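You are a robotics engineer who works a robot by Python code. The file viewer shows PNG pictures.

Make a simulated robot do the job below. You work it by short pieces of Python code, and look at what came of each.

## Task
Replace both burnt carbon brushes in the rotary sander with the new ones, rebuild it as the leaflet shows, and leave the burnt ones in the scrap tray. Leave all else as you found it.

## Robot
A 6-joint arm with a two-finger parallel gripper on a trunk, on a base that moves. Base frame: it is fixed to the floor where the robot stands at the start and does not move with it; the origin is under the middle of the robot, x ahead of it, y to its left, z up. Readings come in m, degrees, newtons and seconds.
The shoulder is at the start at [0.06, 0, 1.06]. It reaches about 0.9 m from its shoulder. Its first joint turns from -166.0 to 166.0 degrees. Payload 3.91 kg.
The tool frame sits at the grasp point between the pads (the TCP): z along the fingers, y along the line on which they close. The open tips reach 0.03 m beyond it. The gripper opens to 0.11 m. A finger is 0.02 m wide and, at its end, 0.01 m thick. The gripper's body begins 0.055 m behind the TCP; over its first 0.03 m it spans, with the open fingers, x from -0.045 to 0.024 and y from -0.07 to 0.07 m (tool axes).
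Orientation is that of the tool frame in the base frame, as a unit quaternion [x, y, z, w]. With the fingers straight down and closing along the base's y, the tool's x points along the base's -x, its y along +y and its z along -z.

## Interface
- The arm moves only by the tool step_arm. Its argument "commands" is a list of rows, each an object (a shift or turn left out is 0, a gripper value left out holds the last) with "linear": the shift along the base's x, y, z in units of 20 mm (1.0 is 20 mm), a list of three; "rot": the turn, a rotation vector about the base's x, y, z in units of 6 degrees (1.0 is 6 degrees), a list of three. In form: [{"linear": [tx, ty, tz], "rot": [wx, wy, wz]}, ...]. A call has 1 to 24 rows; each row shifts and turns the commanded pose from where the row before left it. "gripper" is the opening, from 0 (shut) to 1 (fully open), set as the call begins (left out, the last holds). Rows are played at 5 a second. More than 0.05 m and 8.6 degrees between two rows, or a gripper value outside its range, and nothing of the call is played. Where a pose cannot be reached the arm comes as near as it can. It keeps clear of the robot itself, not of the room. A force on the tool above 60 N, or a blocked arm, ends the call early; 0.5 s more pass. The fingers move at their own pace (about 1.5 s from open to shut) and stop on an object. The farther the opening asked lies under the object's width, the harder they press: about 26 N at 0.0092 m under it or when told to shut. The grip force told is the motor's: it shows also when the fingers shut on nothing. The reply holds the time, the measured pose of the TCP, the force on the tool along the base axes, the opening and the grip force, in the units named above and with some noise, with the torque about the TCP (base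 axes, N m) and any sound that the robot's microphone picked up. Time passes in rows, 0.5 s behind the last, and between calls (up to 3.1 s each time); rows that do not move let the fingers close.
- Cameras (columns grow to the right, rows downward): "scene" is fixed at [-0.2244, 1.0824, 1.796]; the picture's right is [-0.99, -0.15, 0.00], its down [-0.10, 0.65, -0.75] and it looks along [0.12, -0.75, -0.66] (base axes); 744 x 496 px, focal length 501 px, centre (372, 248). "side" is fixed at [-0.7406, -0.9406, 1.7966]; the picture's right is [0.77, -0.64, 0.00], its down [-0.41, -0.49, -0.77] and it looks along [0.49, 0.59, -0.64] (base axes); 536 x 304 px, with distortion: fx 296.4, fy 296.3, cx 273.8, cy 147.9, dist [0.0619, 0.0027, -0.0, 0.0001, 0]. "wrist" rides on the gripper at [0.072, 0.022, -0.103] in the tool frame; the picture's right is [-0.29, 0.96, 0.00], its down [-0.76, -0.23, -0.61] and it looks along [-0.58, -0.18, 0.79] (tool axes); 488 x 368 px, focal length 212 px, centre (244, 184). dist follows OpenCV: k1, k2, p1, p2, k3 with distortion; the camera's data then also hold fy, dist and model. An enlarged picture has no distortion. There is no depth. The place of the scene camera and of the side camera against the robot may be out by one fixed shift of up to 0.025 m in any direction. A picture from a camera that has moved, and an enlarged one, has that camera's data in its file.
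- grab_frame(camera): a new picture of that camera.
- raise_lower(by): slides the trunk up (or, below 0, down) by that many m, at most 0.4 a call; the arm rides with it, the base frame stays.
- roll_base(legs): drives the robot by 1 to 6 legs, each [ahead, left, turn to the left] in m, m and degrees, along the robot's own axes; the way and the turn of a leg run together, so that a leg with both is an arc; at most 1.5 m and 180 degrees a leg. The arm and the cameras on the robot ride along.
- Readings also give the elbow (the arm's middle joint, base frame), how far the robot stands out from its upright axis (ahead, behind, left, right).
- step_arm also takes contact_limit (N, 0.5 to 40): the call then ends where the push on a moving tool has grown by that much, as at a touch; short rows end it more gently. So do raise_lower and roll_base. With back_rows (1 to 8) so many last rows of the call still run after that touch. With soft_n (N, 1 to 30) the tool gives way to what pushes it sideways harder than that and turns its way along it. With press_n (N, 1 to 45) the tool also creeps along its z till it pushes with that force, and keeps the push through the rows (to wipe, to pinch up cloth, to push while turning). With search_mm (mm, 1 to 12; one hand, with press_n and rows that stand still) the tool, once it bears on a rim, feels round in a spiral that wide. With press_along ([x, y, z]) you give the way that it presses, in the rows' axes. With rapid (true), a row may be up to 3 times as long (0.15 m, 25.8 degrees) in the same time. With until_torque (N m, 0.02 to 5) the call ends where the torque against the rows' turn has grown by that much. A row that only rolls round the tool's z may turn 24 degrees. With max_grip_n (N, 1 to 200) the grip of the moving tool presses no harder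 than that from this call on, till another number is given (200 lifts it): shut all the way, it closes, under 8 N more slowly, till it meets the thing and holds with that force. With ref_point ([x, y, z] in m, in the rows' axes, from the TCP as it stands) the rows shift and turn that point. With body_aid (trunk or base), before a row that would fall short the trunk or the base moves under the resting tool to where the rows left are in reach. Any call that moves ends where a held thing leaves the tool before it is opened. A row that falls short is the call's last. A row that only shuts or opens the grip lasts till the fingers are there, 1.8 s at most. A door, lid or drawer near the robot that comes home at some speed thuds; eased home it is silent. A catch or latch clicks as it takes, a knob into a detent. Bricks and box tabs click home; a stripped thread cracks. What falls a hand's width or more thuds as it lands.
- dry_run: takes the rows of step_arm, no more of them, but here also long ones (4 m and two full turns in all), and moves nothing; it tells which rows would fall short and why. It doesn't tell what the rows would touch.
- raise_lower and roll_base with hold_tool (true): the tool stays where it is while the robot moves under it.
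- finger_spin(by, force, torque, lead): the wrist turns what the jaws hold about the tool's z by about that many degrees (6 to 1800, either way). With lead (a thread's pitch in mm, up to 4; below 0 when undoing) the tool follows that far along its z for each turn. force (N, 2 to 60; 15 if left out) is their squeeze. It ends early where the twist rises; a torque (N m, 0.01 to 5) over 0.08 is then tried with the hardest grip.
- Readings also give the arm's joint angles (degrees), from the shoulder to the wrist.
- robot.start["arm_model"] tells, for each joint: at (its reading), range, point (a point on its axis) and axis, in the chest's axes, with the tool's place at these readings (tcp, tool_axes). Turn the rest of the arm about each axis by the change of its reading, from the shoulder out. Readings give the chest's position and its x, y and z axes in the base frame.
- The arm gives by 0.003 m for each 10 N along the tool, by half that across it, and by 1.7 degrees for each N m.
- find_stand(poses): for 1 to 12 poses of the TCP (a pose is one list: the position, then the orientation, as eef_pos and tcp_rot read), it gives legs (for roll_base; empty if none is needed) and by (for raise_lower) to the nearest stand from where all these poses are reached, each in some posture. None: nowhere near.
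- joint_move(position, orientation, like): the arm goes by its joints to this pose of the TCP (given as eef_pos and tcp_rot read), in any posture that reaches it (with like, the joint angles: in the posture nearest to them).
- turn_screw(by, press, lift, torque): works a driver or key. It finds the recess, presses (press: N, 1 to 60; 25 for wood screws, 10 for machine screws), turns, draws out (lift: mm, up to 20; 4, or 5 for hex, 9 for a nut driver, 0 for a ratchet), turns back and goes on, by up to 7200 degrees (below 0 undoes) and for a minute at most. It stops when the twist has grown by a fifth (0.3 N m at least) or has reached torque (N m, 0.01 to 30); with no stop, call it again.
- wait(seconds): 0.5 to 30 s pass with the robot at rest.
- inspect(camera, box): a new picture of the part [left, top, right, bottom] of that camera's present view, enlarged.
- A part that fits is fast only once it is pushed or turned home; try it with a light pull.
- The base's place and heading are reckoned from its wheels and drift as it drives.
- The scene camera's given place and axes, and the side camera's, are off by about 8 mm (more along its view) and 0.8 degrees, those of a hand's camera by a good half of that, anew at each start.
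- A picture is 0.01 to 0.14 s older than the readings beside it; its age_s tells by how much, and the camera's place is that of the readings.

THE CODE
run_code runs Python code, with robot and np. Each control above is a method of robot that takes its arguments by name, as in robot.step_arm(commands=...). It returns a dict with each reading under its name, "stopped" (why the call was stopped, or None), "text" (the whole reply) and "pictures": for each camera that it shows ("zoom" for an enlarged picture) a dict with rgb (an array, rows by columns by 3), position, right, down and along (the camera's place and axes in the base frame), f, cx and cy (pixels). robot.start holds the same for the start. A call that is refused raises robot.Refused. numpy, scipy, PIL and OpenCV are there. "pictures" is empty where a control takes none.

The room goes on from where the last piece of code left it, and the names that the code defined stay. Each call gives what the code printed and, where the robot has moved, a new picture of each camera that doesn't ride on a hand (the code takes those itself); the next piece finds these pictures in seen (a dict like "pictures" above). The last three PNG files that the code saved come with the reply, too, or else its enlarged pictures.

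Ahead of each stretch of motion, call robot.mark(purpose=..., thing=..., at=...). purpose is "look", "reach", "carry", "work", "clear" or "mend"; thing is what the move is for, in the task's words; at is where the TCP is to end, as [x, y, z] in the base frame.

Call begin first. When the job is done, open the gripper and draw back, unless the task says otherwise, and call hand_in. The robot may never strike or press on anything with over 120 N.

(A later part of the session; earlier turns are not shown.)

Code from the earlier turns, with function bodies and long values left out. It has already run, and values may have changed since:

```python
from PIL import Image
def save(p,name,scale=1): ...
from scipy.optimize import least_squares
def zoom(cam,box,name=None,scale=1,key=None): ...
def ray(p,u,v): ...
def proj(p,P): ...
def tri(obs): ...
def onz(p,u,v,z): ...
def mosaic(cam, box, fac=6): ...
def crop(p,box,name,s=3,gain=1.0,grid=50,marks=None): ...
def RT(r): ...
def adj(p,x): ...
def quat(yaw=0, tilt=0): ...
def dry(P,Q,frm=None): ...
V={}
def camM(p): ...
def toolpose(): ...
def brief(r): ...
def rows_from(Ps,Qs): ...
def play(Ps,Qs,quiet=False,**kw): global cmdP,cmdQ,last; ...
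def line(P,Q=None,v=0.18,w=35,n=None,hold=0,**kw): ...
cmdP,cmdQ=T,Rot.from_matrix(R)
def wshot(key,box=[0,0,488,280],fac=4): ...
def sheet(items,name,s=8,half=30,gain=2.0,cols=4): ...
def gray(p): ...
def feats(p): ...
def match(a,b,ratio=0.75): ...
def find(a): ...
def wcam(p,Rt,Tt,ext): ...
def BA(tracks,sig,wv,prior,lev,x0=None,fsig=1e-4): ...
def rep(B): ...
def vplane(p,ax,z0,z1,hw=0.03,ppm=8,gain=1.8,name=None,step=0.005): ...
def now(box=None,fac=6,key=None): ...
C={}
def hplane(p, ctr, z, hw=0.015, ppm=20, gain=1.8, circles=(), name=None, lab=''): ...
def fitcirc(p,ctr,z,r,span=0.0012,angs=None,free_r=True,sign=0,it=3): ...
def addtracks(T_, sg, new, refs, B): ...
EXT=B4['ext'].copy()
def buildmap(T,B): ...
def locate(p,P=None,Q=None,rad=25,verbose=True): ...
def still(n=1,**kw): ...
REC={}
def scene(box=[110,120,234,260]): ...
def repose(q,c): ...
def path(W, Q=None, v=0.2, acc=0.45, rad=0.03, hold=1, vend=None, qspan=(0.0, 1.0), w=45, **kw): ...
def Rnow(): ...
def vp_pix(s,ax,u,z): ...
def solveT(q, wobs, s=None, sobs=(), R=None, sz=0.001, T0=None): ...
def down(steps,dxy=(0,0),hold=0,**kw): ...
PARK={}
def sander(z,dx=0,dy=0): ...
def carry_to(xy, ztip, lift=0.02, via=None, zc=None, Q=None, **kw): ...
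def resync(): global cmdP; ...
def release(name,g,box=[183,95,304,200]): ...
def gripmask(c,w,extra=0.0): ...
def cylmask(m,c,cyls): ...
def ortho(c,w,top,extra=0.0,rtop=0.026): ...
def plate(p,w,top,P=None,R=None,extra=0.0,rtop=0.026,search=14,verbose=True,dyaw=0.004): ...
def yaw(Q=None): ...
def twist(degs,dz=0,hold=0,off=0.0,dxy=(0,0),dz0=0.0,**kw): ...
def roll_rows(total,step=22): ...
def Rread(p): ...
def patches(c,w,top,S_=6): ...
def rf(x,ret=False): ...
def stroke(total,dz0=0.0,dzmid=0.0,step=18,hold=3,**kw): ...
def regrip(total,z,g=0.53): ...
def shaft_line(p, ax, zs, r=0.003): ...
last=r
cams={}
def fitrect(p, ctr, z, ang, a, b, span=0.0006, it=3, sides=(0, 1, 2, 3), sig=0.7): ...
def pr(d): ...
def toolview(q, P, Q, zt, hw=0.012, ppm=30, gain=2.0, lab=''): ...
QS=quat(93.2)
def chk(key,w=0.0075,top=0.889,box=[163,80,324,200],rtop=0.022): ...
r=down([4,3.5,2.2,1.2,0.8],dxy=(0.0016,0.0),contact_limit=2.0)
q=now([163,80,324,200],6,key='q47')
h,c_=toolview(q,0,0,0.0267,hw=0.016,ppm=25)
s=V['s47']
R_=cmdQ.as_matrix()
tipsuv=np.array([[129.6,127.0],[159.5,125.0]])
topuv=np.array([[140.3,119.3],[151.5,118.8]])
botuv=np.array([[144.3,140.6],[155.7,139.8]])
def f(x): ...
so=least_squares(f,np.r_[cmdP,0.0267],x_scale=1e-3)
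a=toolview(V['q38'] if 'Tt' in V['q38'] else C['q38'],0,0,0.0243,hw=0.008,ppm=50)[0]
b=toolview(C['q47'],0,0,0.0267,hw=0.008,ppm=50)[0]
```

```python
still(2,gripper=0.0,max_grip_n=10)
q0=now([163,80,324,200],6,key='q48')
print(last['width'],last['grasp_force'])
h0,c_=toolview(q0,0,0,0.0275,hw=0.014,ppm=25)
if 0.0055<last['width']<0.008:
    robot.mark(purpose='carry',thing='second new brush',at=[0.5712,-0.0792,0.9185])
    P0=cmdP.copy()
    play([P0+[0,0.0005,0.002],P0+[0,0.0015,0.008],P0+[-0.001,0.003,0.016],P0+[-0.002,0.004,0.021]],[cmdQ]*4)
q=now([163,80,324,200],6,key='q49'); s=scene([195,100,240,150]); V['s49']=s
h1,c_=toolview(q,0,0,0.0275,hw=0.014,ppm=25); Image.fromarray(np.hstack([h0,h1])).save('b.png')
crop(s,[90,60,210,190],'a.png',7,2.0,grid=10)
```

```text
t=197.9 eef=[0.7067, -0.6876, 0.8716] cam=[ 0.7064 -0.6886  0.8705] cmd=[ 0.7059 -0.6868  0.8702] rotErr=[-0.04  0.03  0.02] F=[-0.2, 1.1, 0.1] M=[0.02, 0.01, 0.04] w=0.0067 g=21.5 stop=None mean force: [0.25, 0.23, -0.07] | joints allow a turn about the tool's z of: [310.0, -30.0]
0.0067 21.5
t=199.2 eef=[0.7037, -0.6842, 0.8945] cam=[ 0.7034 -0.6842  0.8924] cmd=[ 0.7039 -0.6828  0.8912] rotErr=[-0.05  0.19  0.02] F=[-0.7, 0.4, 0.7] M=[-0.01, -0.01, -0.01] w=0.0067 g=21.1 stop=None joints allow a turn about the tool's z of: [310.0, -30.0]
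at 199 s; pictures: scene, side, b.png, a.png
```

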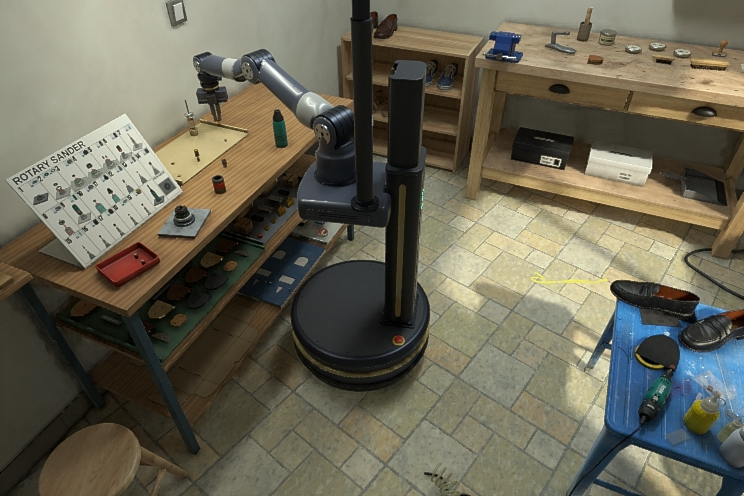

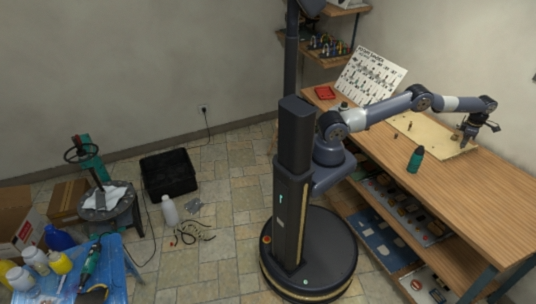

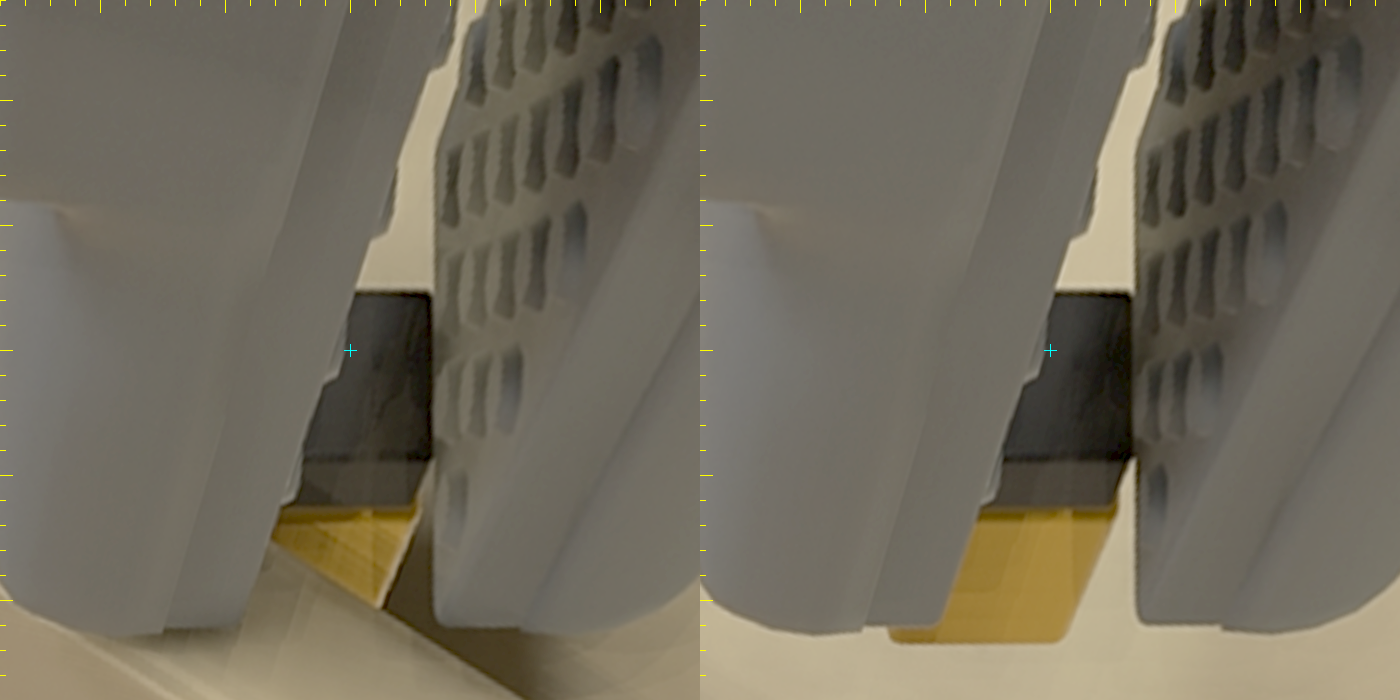

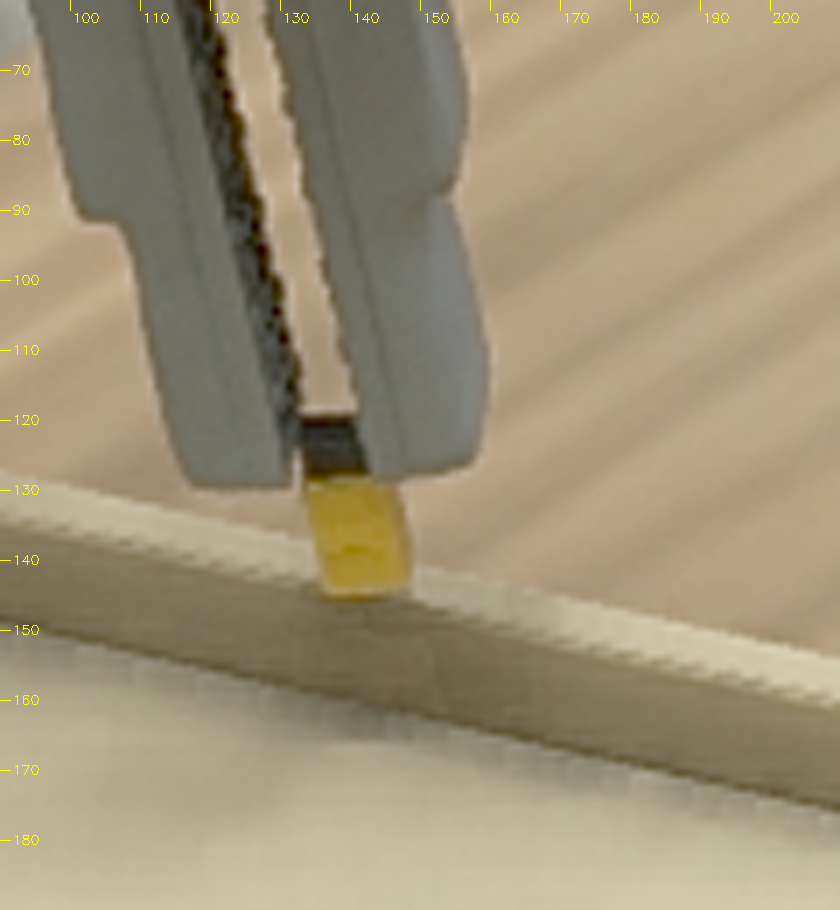

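```python
tgt=np.array([0.5707,-0.0783,0.9317])
W=[[0.700,-0.678,0.94],[0.655,-0.60,0.96],[tgt[0],tgt[1],0.96],tgt]
Ps,Qs=path(W,QS,v=0.22,acc=0.45,rad=[0.03,0.06,0.025],qspan=(0.1,0.9),plan=True); print(len(Ps))
assert len(Ps)<=23
play(Ps+[Ps[-1]],Qs+[Qs[-1]])
q=chk('50')
cc,res=fitcirc(q,(0.5704,-0.0674),0.882,0.0167,angs=list(range(-75,-45,3))+list(range(225,255,3)),span=0.001,free_r=False); print(cc*1000,res)
Image.fromarray(np.hstack([hplane(q,(0.5704,-0.0734),0.882,0.016,22,2.0,lab='882'),toolview(q,0,0,0.0275,hw=0.016,ppm=22)[0]])).save('a.png')
V['s50']=scene([160,170,210,235])
Image.fromarray(np.hstack([vplane(REC['B_up']['s'],(0.5713,-0.079),0.86,0.915,0.025,14),vplane(V['s50'],(0.5713,-0.079),0.86,0.915,0.025,14)])).save('b.png')
```

```text
22
t=204.6 eef=[0.5706, -0.0808, 0.9341] cam=[ 0.5716 -0.0804  0.9335] cmd=[ 0.5707 -0.0783  0.9317] rotErr=[-0.2   0.09 -0.06] F=[0.0, 0.3, -1.0] M=[0.0, -0.02, 0.0] w=0.0067 g=21.6 stop=None joints allow a turn about the tool's z of: [230.0, -100.0]
plate: T [570.42 -79.86 930.94] dev [-0.28 -1.56 -0.76] deg [ 0.36 -0.4  -0.98] n 162 rms 0.46 sd [0.17 0.16 0.06]
[569.6651 -66.9608  16.7   ] 0.0670113410927039
at 205 s; pictures: scene, side, a.png, b.png
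```

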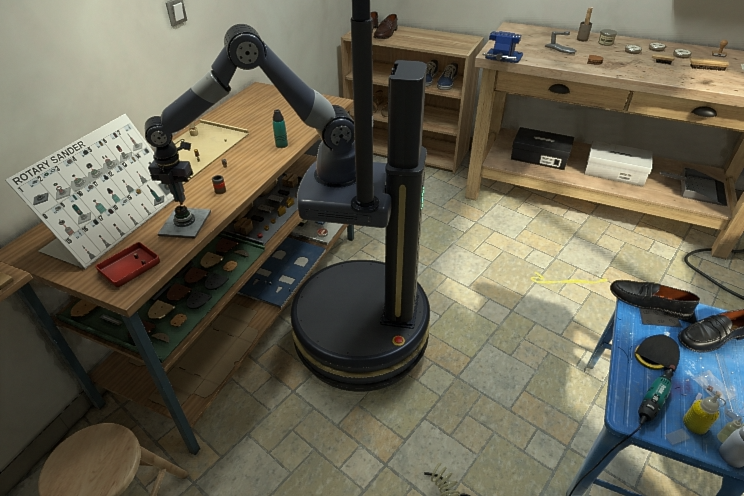

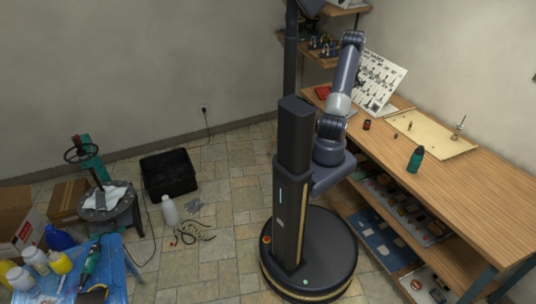

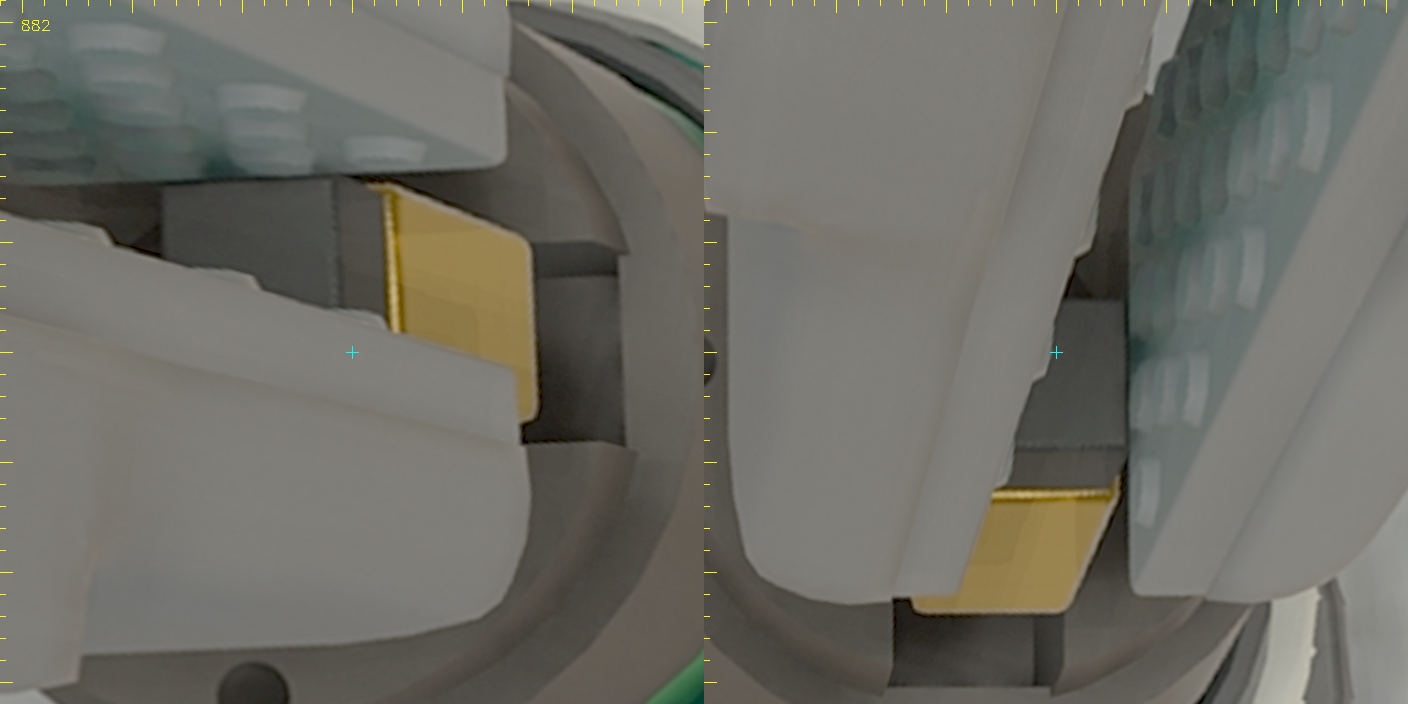

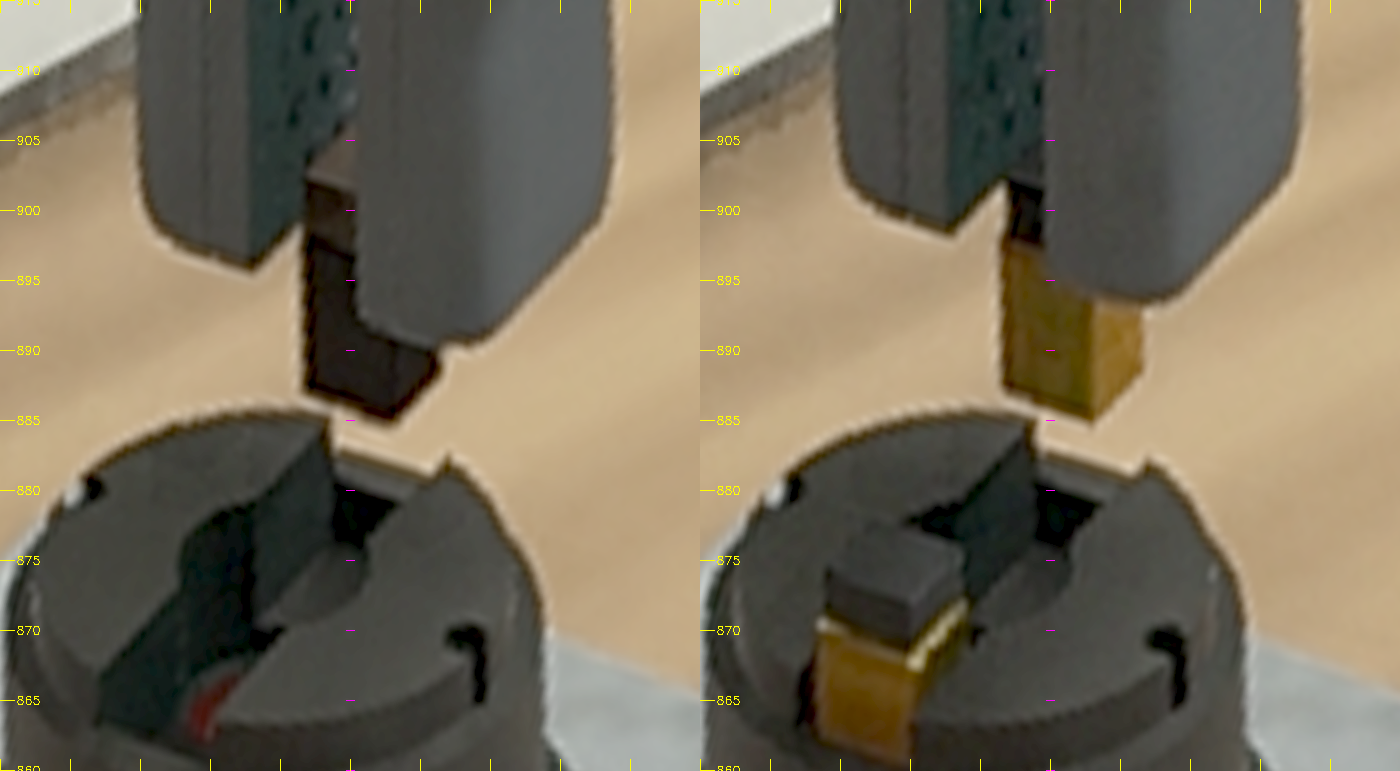

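```python
line(cmdP+[0.0006,0.0012,-0.0042],n=2,hold=1)
q=chk('51')
hplane(q,(0.5704,-0.0764),0.882,0.012,34,2.0,lab='882',name='a.png')
V['s51']=scene([160,170,210,235])
Image.fromarray(np.hstack([vplane(REC['B_up']['s'],(0.5713,-0.079),0.86,0.915,0.025,14),vplane(V['s51'],(0.5713,-0.079),0.86,0.915,0.025,14)])).save('b.png')
```

```text
t=205.3 eef=[0.5717, -0.0781, 0.9292] cam=[ 0.5717 -0.0785  0.9283] cmd=[ 0.5713 -0.0771  0.9275] rotErr=[-0.33  0.06  0.11] F=[0.5, -1.4, 0.1] M=[0.01, 0.02, 0.03] w=0.0067 g=21.0 stop=None joints allow a turn about the tool's z of: [230.0, -100.0]
plate: T [571.08 -78.02 926.64] dev [-0.22 -0.92 -0.86] deg [ 0.33 -0.39 -1.17] n 161 rms 0.41 sd [0.16 0.15 0.06]
at 205 s; pictures: scene, side, a.png, b.png
```

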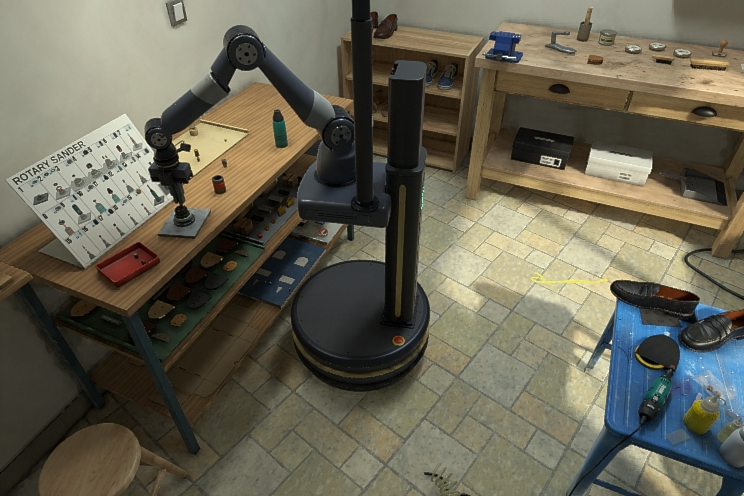

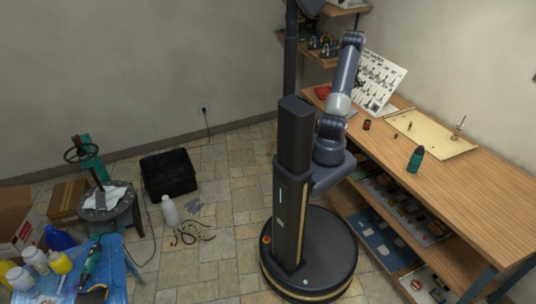

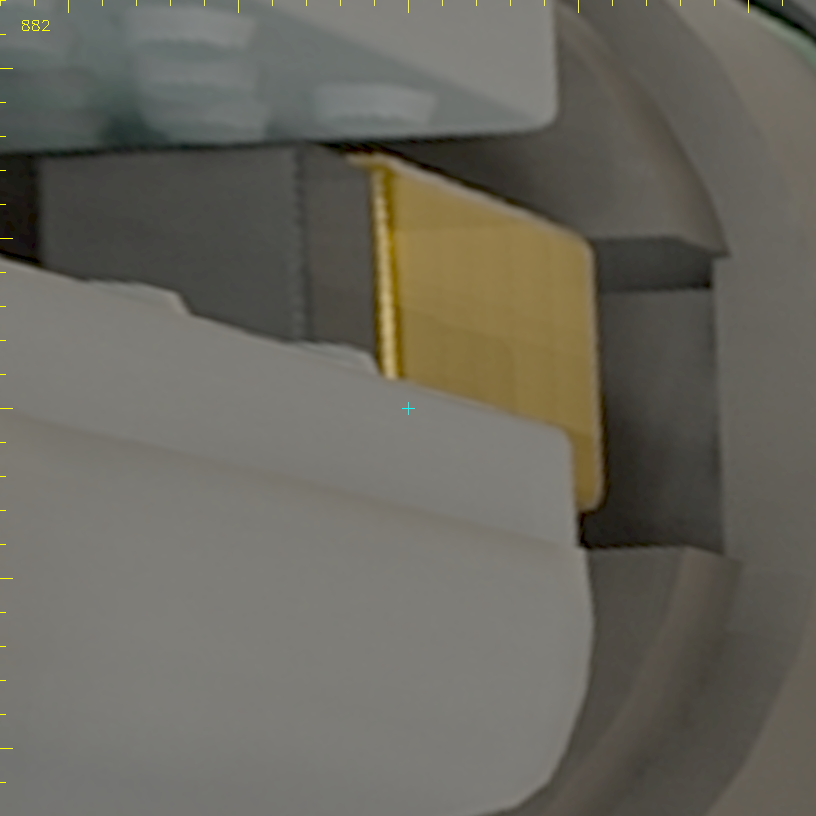

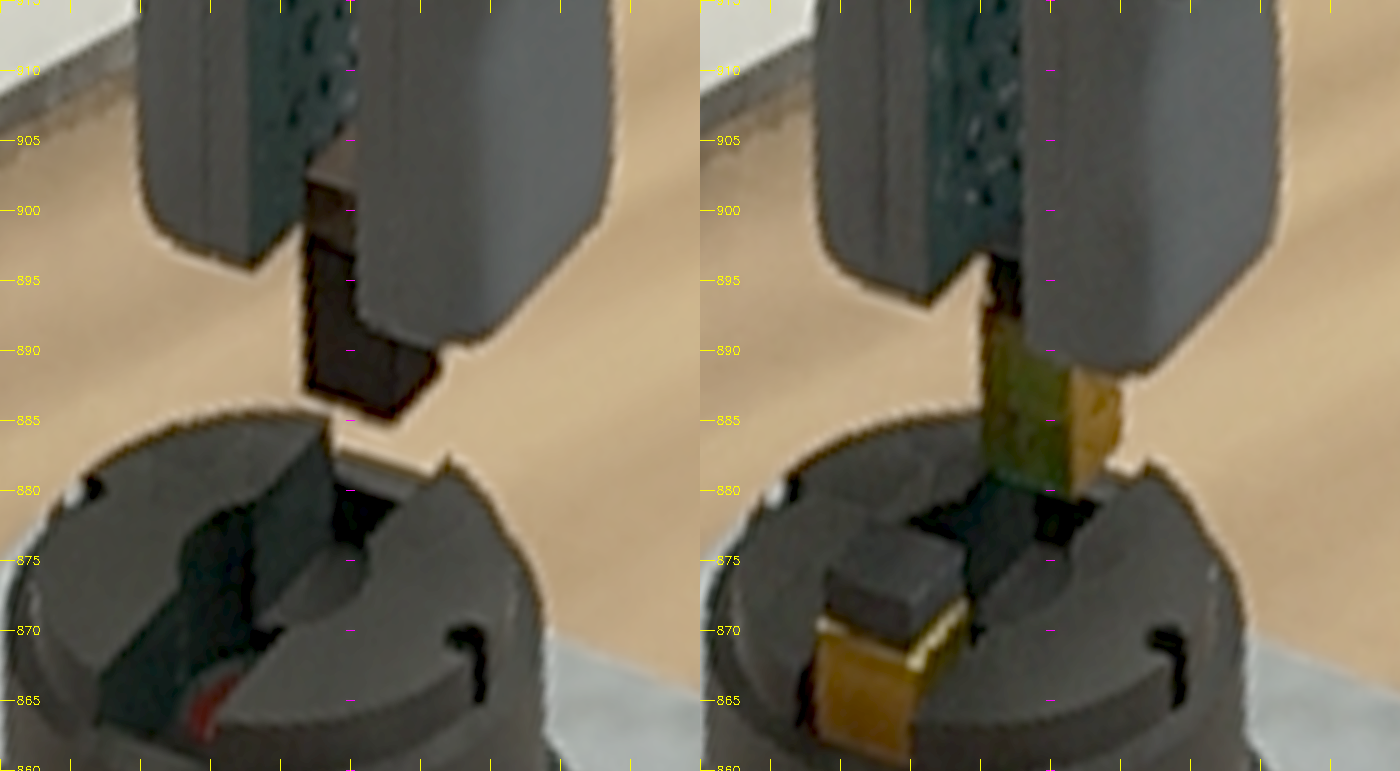

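```python
r=down([0.5,1.5,2.0,2.0,2.0,1.5,1.0,0.7],dxy=(-0.0003,-0.0003),contact_limit=2.2,hold=0)
if r['stopped']: resync()
q=chk('52')
Image.fromarray(np.hstack([hplane(REC['B']['img'],(0.5704,-0.0764),0.882,0.012,28,2.0,lab='old B'),hplane(q,(0.5704,-0.0764),0.882,0.012,28,2.0,lab='new')])).save('a.png')
V['s52']=scene([160,170,210,235])
vplane(V['s52'],(0.5713,-0.079),0.86,0.915,0.025,14,name='b.png')
Image.fromarray(np.hstack([toolview(V['q50'],0,0,0.0275,lab='before')[0],toolview(q,0,0,0.0275,lab='now')[0]])).save('c.png')
```

```text
t=207.4 eef=[0.5714, -0.0774, 0.9195] cam=[ 0.5713 -0.0783  0.9196] cmd=[ 0.571  -0.0774  0.9163] rotErr=[-0.24  0.09  0.02] F=[-0.7, -0.6, 0.4] M=[0.01, 0.03, -0.01] w=0.0067 g=21.3 stop=None joints allow a turn about the tool's z of: [230.0, -100.0]
plate: T [571.21 -77.94 915.92] dev [ 0.21 -0.54 -0.38] deg [ 0.23 -0.44 -1.02] n 170 rms 0.54 sd [0.15 0.13 0.06]
at 207 s; pictures: scene, side, a.png, b.png, c.png
```

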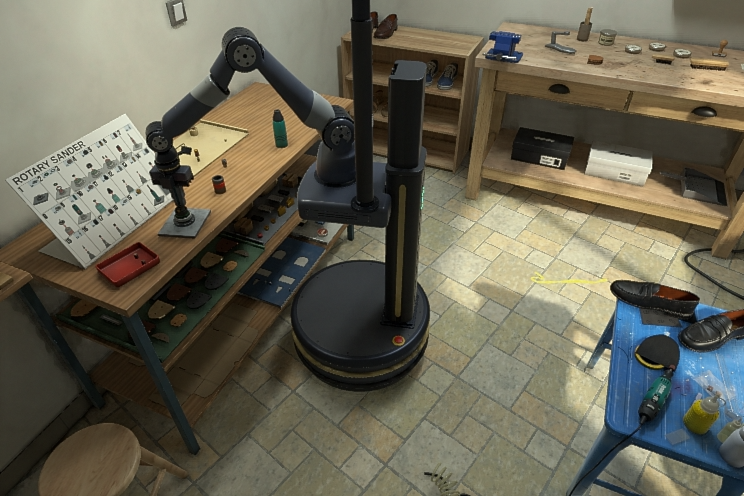

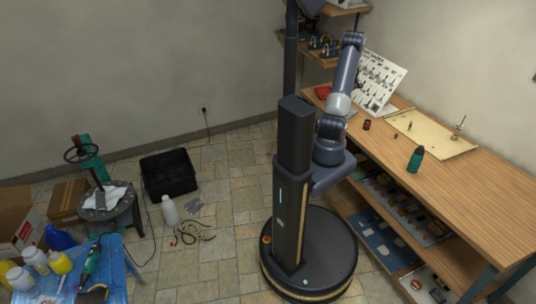

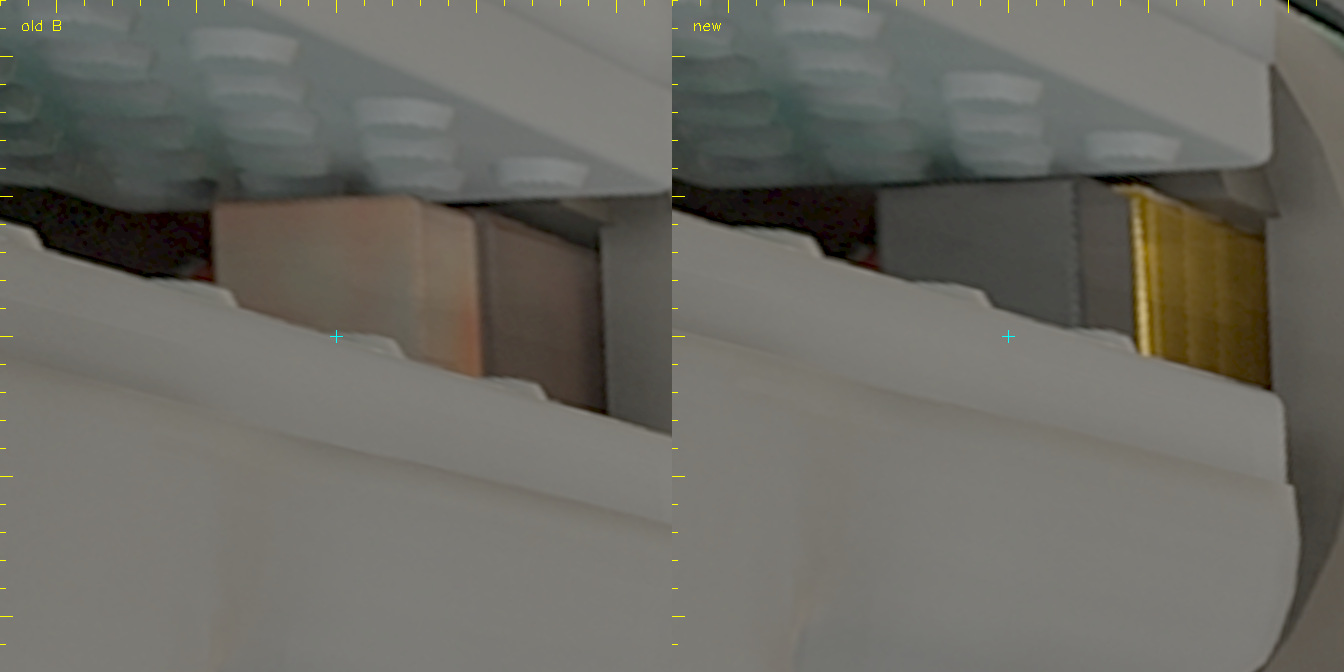

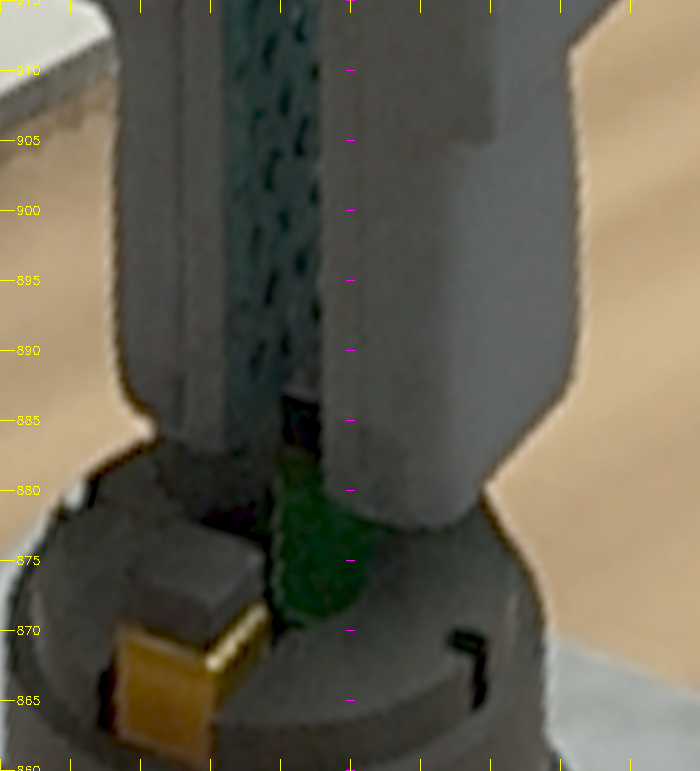

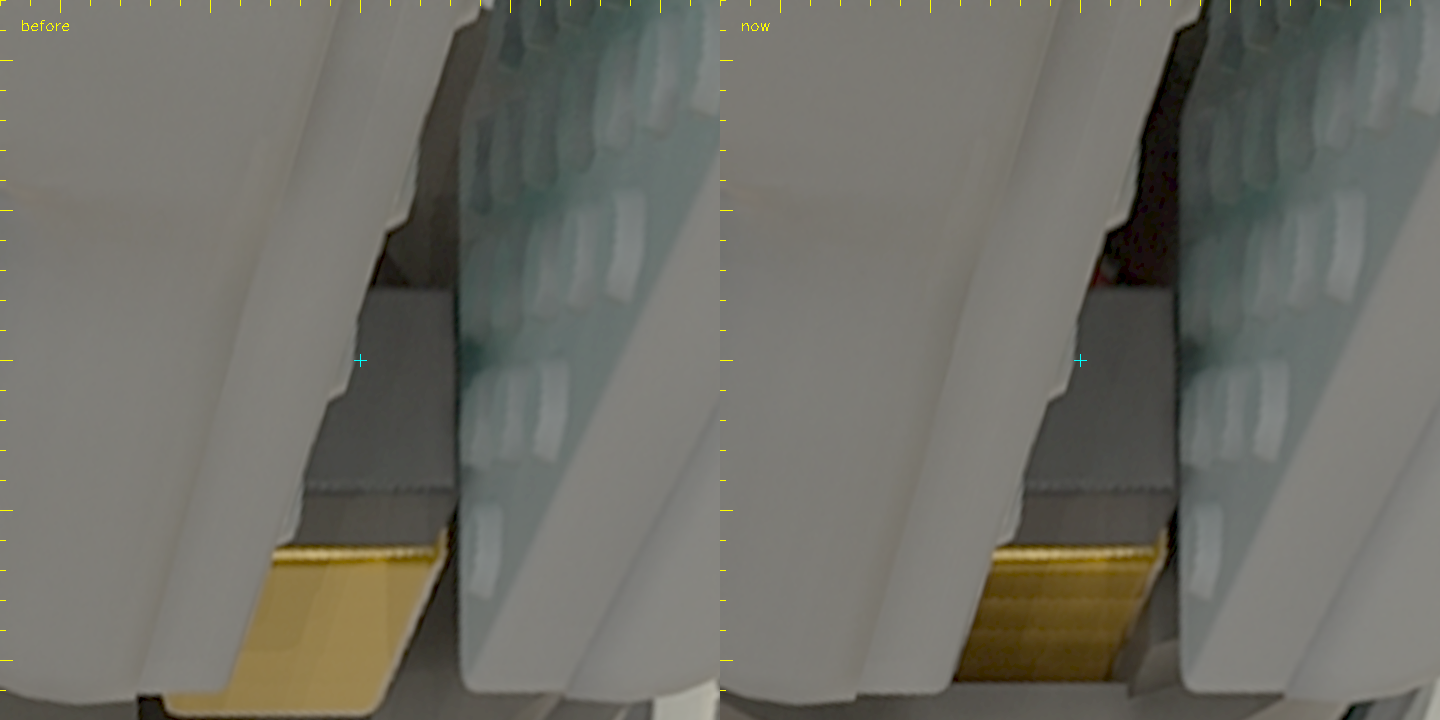

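```python
release('second new brush',0.165,[163,80,324,200])
V['s53']=scene([160,170,210,235])
vplane(V['s53'],(0.5705,-0.0677),0.86,0.915,0.025,14,name='b.png')
Image.fromarray(np.hstack([crop(REC['stator_up']['img'],[0,0,2000,2000],None,1.0,1.8)])).save('c.png')
print(REC['stator']['Tp'],REC['stator_up']['Tp'],REC['stator_up']['cmd'],REC['stator']['img']['rgb'].shape,REC['stator']['img']['f'],REC['stator']['img']['cx'],REC['stator']['img']['cy'])
```

```text
t=208.0 eef=[0.5714, -0.0776, 0.9197] cam=[ 0.5712 -0.0785  0.9198] cmd=[ 0.571  -0.0774  0.9163] rotErr=[-0.3   0.15  0.02] F=[0.4, -0.7, -0.4] M=[-0.02, -0.01, 0.01] w=0.0186 g=0.0 stop=None mean force: [-0.21, -0.05, 0.0] | joints allow a turn about the tool's z of: [230.0, -100.0]
[ 0.5695 -0.0672  0.9343] [ 0.5698 -0.0686  0.9668] [ 0.5694 -0.0675  0.97  ] (1104, 976, 3) 848.8 488.0 736.0
at 208 s; pictures: scene, side, a.png, b.png, c.png
```

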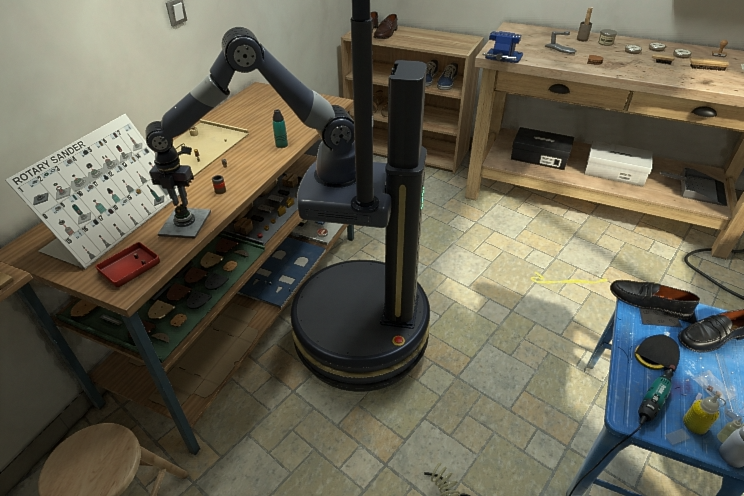

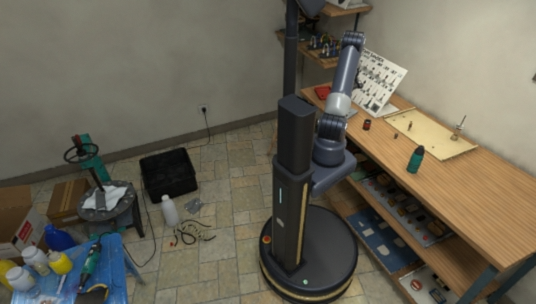

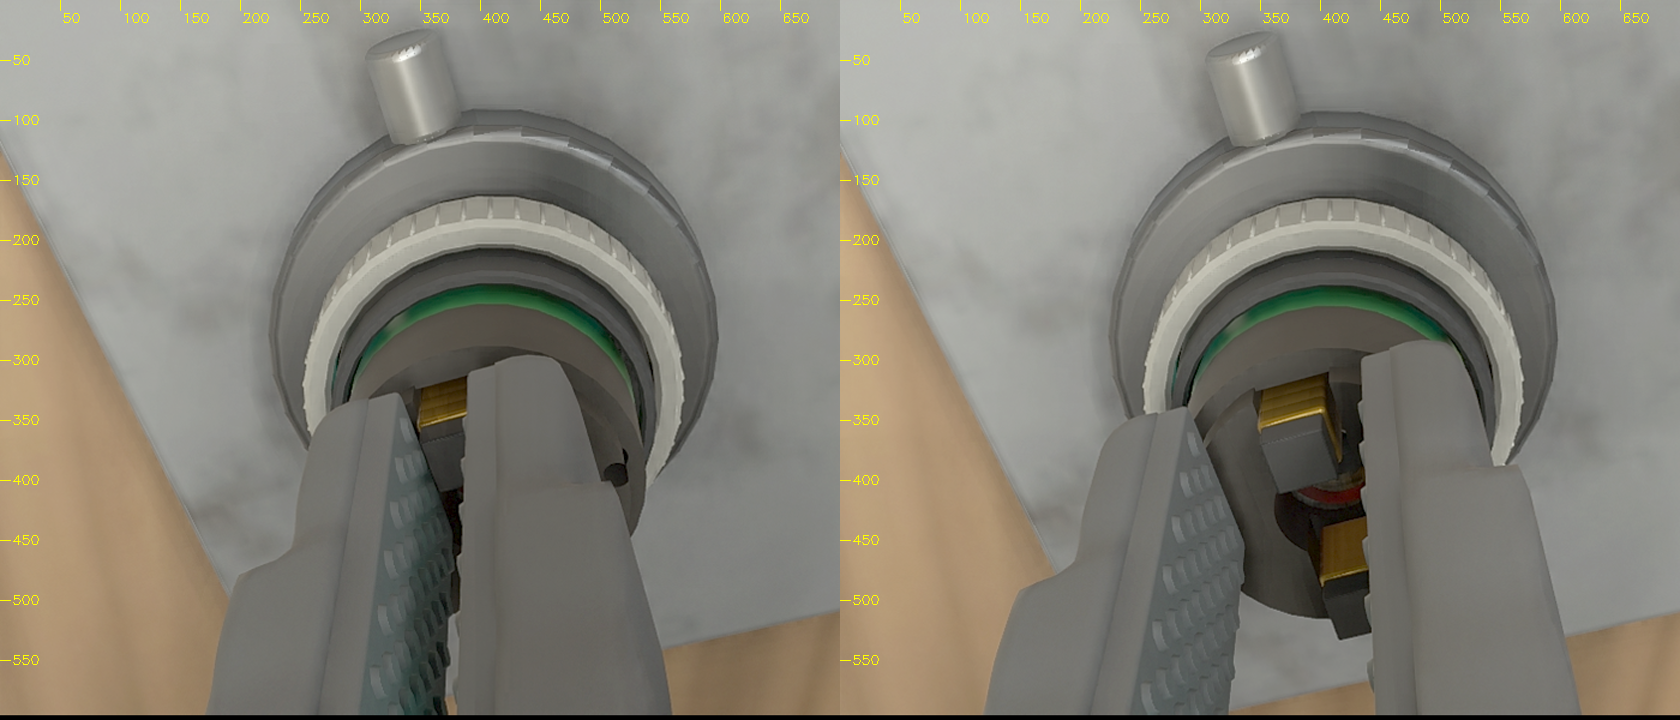

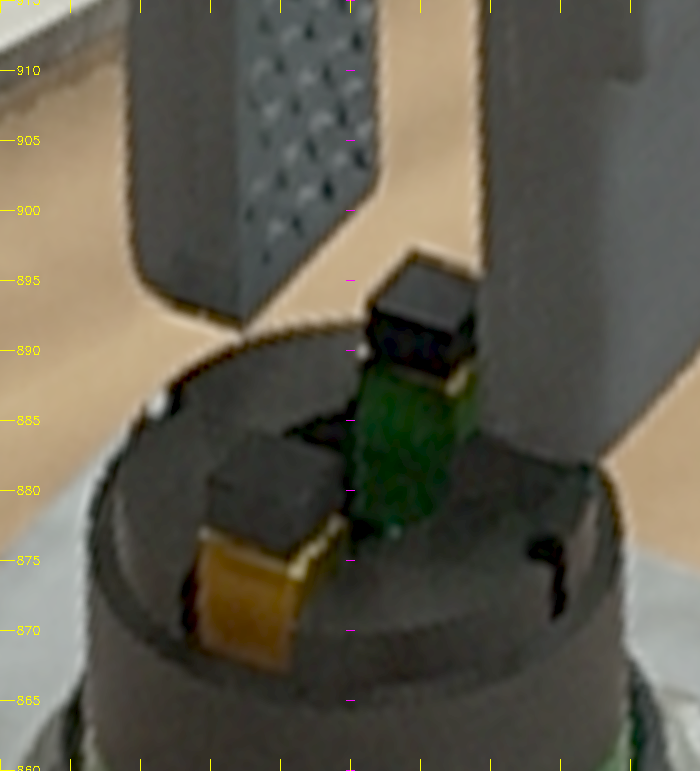

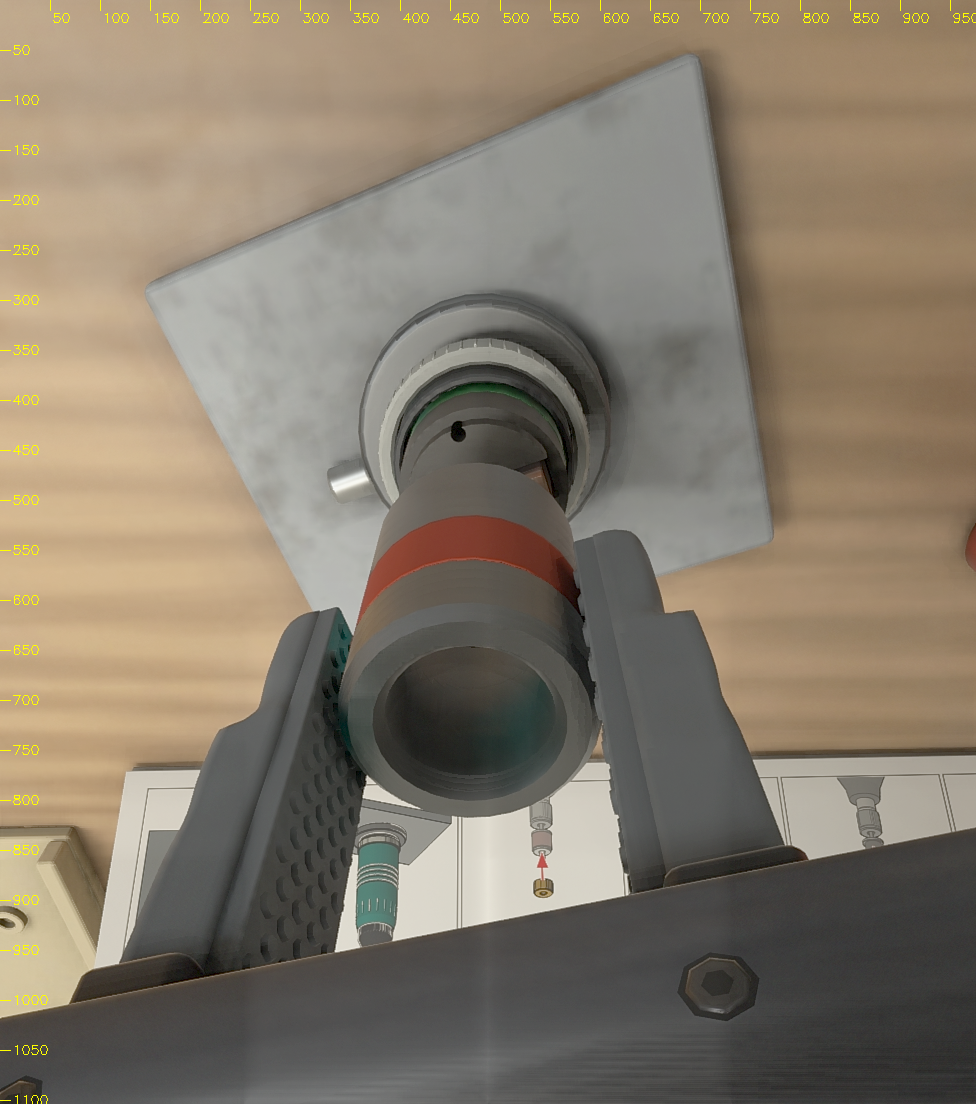

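```python
Q0=quat(0); tgt=PARK['stator']['cmd'].copy()
robot.mark(purpose='reach',thing='stator',at=[float(v) for v in tgt])
W=[[cmdP[0],cmdP[1],0.945],[tgt[0],tgt[1],0.945],tgt]
Ps,Qs=path(W,Q0,v=0.2,rad=[0.02,0.03],qspan=(0.06,0.8),plan=True); print(len(Ps))
for P_,Q_ in zip(Ps,Qs): print(np.round(P_,4),round(yaw(Q_),1))
```

```text
19
[ 0.571  -0.0774  0.9257] 93.2
[ 0.5698 -0.0829  0.9372] 92.9
[ 0.5658 -0.1003  0.9439] 88.6
[ 0.5618 -0.1183  0.945 ] 80.7
[ 0.5587 -0.1322  0.945 ] 72.7
[ 0.556  -0.1443  0.945 ] 64.8
[ 0.5534 -0.1556  0.945 ] 56.8
[ 0.551  -0.1665  0.945 ] 48.8
[ 0.5486 -0.1773  0.945 ] 40.9
[ 0.5461 -0.1884  0.945 ] 32.9
[ 0.5435 -0.2     0.945 ] 24.9
[ 0.5406 -0.2128  0.945 ] 16.9
[ 0.5372 -0.228   0.945 ] 9.0
[ 0.5331 -0.2462  0.9421] 2.3
[ 0.5307 -0.2569  0.9314] 0.0
[ 0.53   -0.26    0.9113] 0.0
[ 0.53   -0.26    0.8926] 0.0
[ 0.53   -0.26    0.8811] 0.0
[ 0.53   -0.26    0.8767] 0.0
at 208 s; pictures: none, as the robot has not moved
```

```python
play(Ps,Qs,gripper=0.48)
pk=PARK['stator']; q=now(pk['box'],5,key='q54')
def rimfit(q,zt,r,c0=(0,0),angs=None,span=0.002):
    c=wcam(q,quat(0).as_matrix(),np.zeros(3),EXT); cc,res=fitcirc(c,c0,-zt,r,span=span,angs=angs); return cc,res,c
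ims=[]
for p in (REC['stator']['img'],pk['img'],q):
    cc,res,c=rimfit(p,0.0,0.0135); print(np.round(cc*1000,2),round(res,3))
    ims.append(hplane(c,(0,0),0.0,0.028,9,2.0,circles=[cc]))
Image.fromarray(np.hstack(ims)).save('a.png')
```

```text
t=212.2 eef=[0.5305, -0.2617, 0.8783] cam=[ 0.5308 -0.2616  0.8774] cmd=[ 0.53   -0.26    0.8767] rotErr=[0.01 0.21 0.02] F=[0.4, -0.9, -0.4] M=[0.0, 0.03, 0.03] w=0.0527 g=0.0 stop=None joints allow a turn about the tool's z of: [160.0, -180.0]
[-0.21  0.69 13.78] 0.058
[-0.06  0.9  13.89] 0.021
[-1.19  0.63 13.74] 0.018
at 212 s; pictures: scene, side, a.png
```

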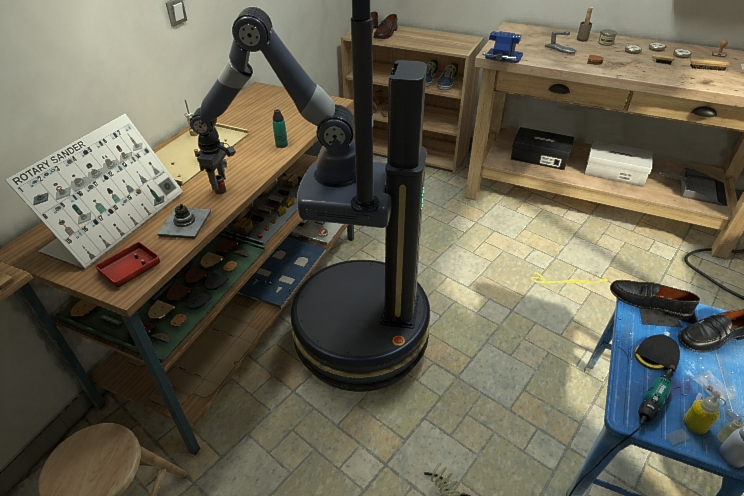

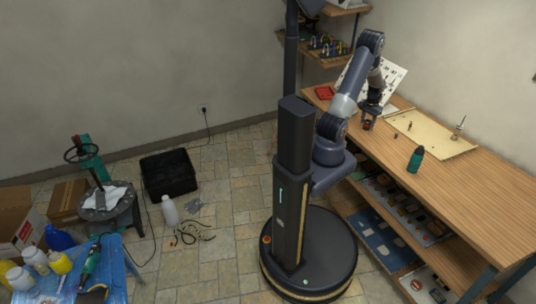

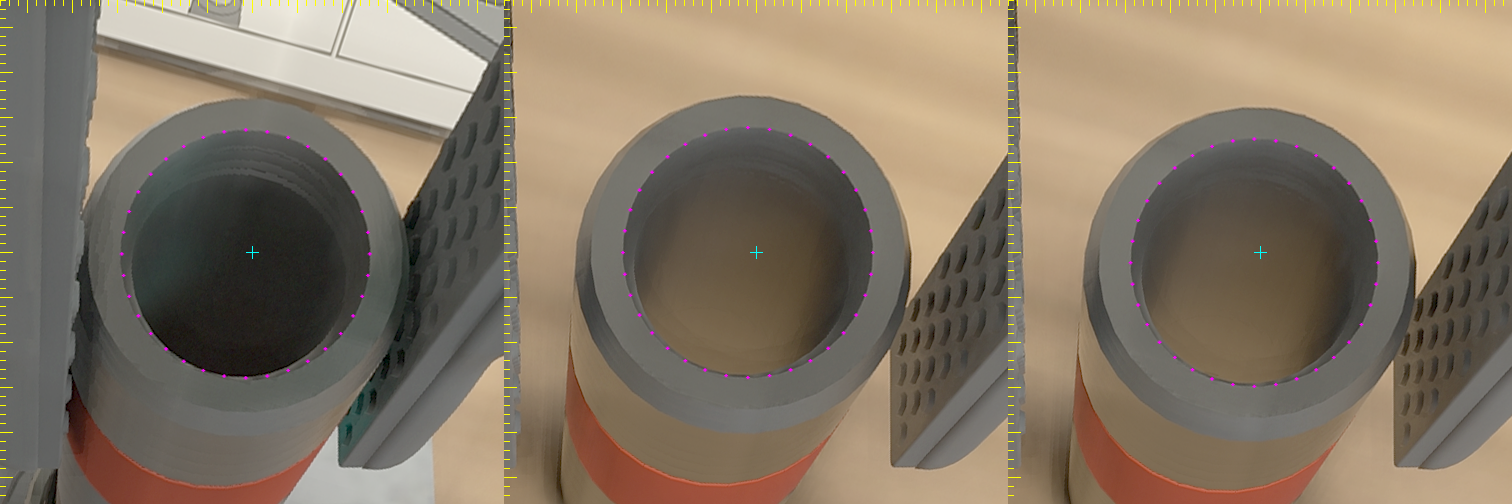

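```python
still(1,gripper=0.0,max_grip_n=25)
assert 0.035<last['width']<0.041
robot.mark(purpose='carry',thing='stator',at=[0.5694,-0.0675,0.938])
tgt=np.array([0.5694,-0.0675,0.953])
W=[[cmdP[0],cmdP[1],0.972],[tgt[0],tgt[1],0.975],tgt]
path(W,v=0.2,rad=[0.05,0.018],hold=1)
p=wshot('v55',[0,0,488,280],4)
c=plate(p,0.038,0.95,R=Rread(p),dyaw=0.03,search=20,rtop=0.022)
q=repose(now([183,70,304,215],5),c); V['q55']=q; V['s55']=scene([155,160,215,235])
for p_ in (REC['stator']['img'],REC['stator_up']['img'],q):
    cc,res,c_=rimfit(p_,0.0,0.0137); print(np.round(cc*1000,2),round(res,3))
crop(q,[0,0,2000,2000],'a.png',1.4,1.8)
Image.fromarray(np.hstack([vplane(REC['stator_up']['s'],(0.5705,-0.0677),0.855,0.935,0.03,11),vplane(V['s55'],(0.5705,-0.0677),0.855,0.935,0.03,11)])).save('b.png')
```

```text
t=213.0 eef=[0.5302, -0.2617, 0.8788] cam=[ 0.5306 -0.2615  0.8779] cmd=[ 0.53   -0.26    0.8767] rotErr=[-0.02  0.24  0.01] F=[-0.1, 0.6, 2.2] M=[-0.01, 0.05, 0.01] w=0.0384 g=25.9 stop=None mean force: [-0.07, 0.36, 0.89] | joints allow a turn about the tool's z of: [160.0, -180.0]
rows 14
t=215.9 eef=[0.5701, -0.069, 0.9552] cam=[ 0.5689 -0.07    0.9557] cmd=[ 0.5694 -0.0675  0.953 ] rotErr=[-0.1   0.22 -0.1 ] F=[-0.3, 0.2, -1.1] M=[0.03, 0.01, -0.01] w=0.0384 g=25.9 stop=None joints allow a turn about the tool's z of: [140.0, -200.0]
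plate: T [570.18 -68.97 952.85] dev [ 0.78 -1.47 -0.15] deg [-0.05 -0.01 -1.2 ] n 149 rms 0.23 sd [0.12 0.13 0.06]
[-0.21  0.69 13.78] 0.058
[-0.27  0.69 13.81] 0.044
[-1.04  1.02 13.56] 0.047
at 216 s; pictures: scene, side, a.png, b.png
```

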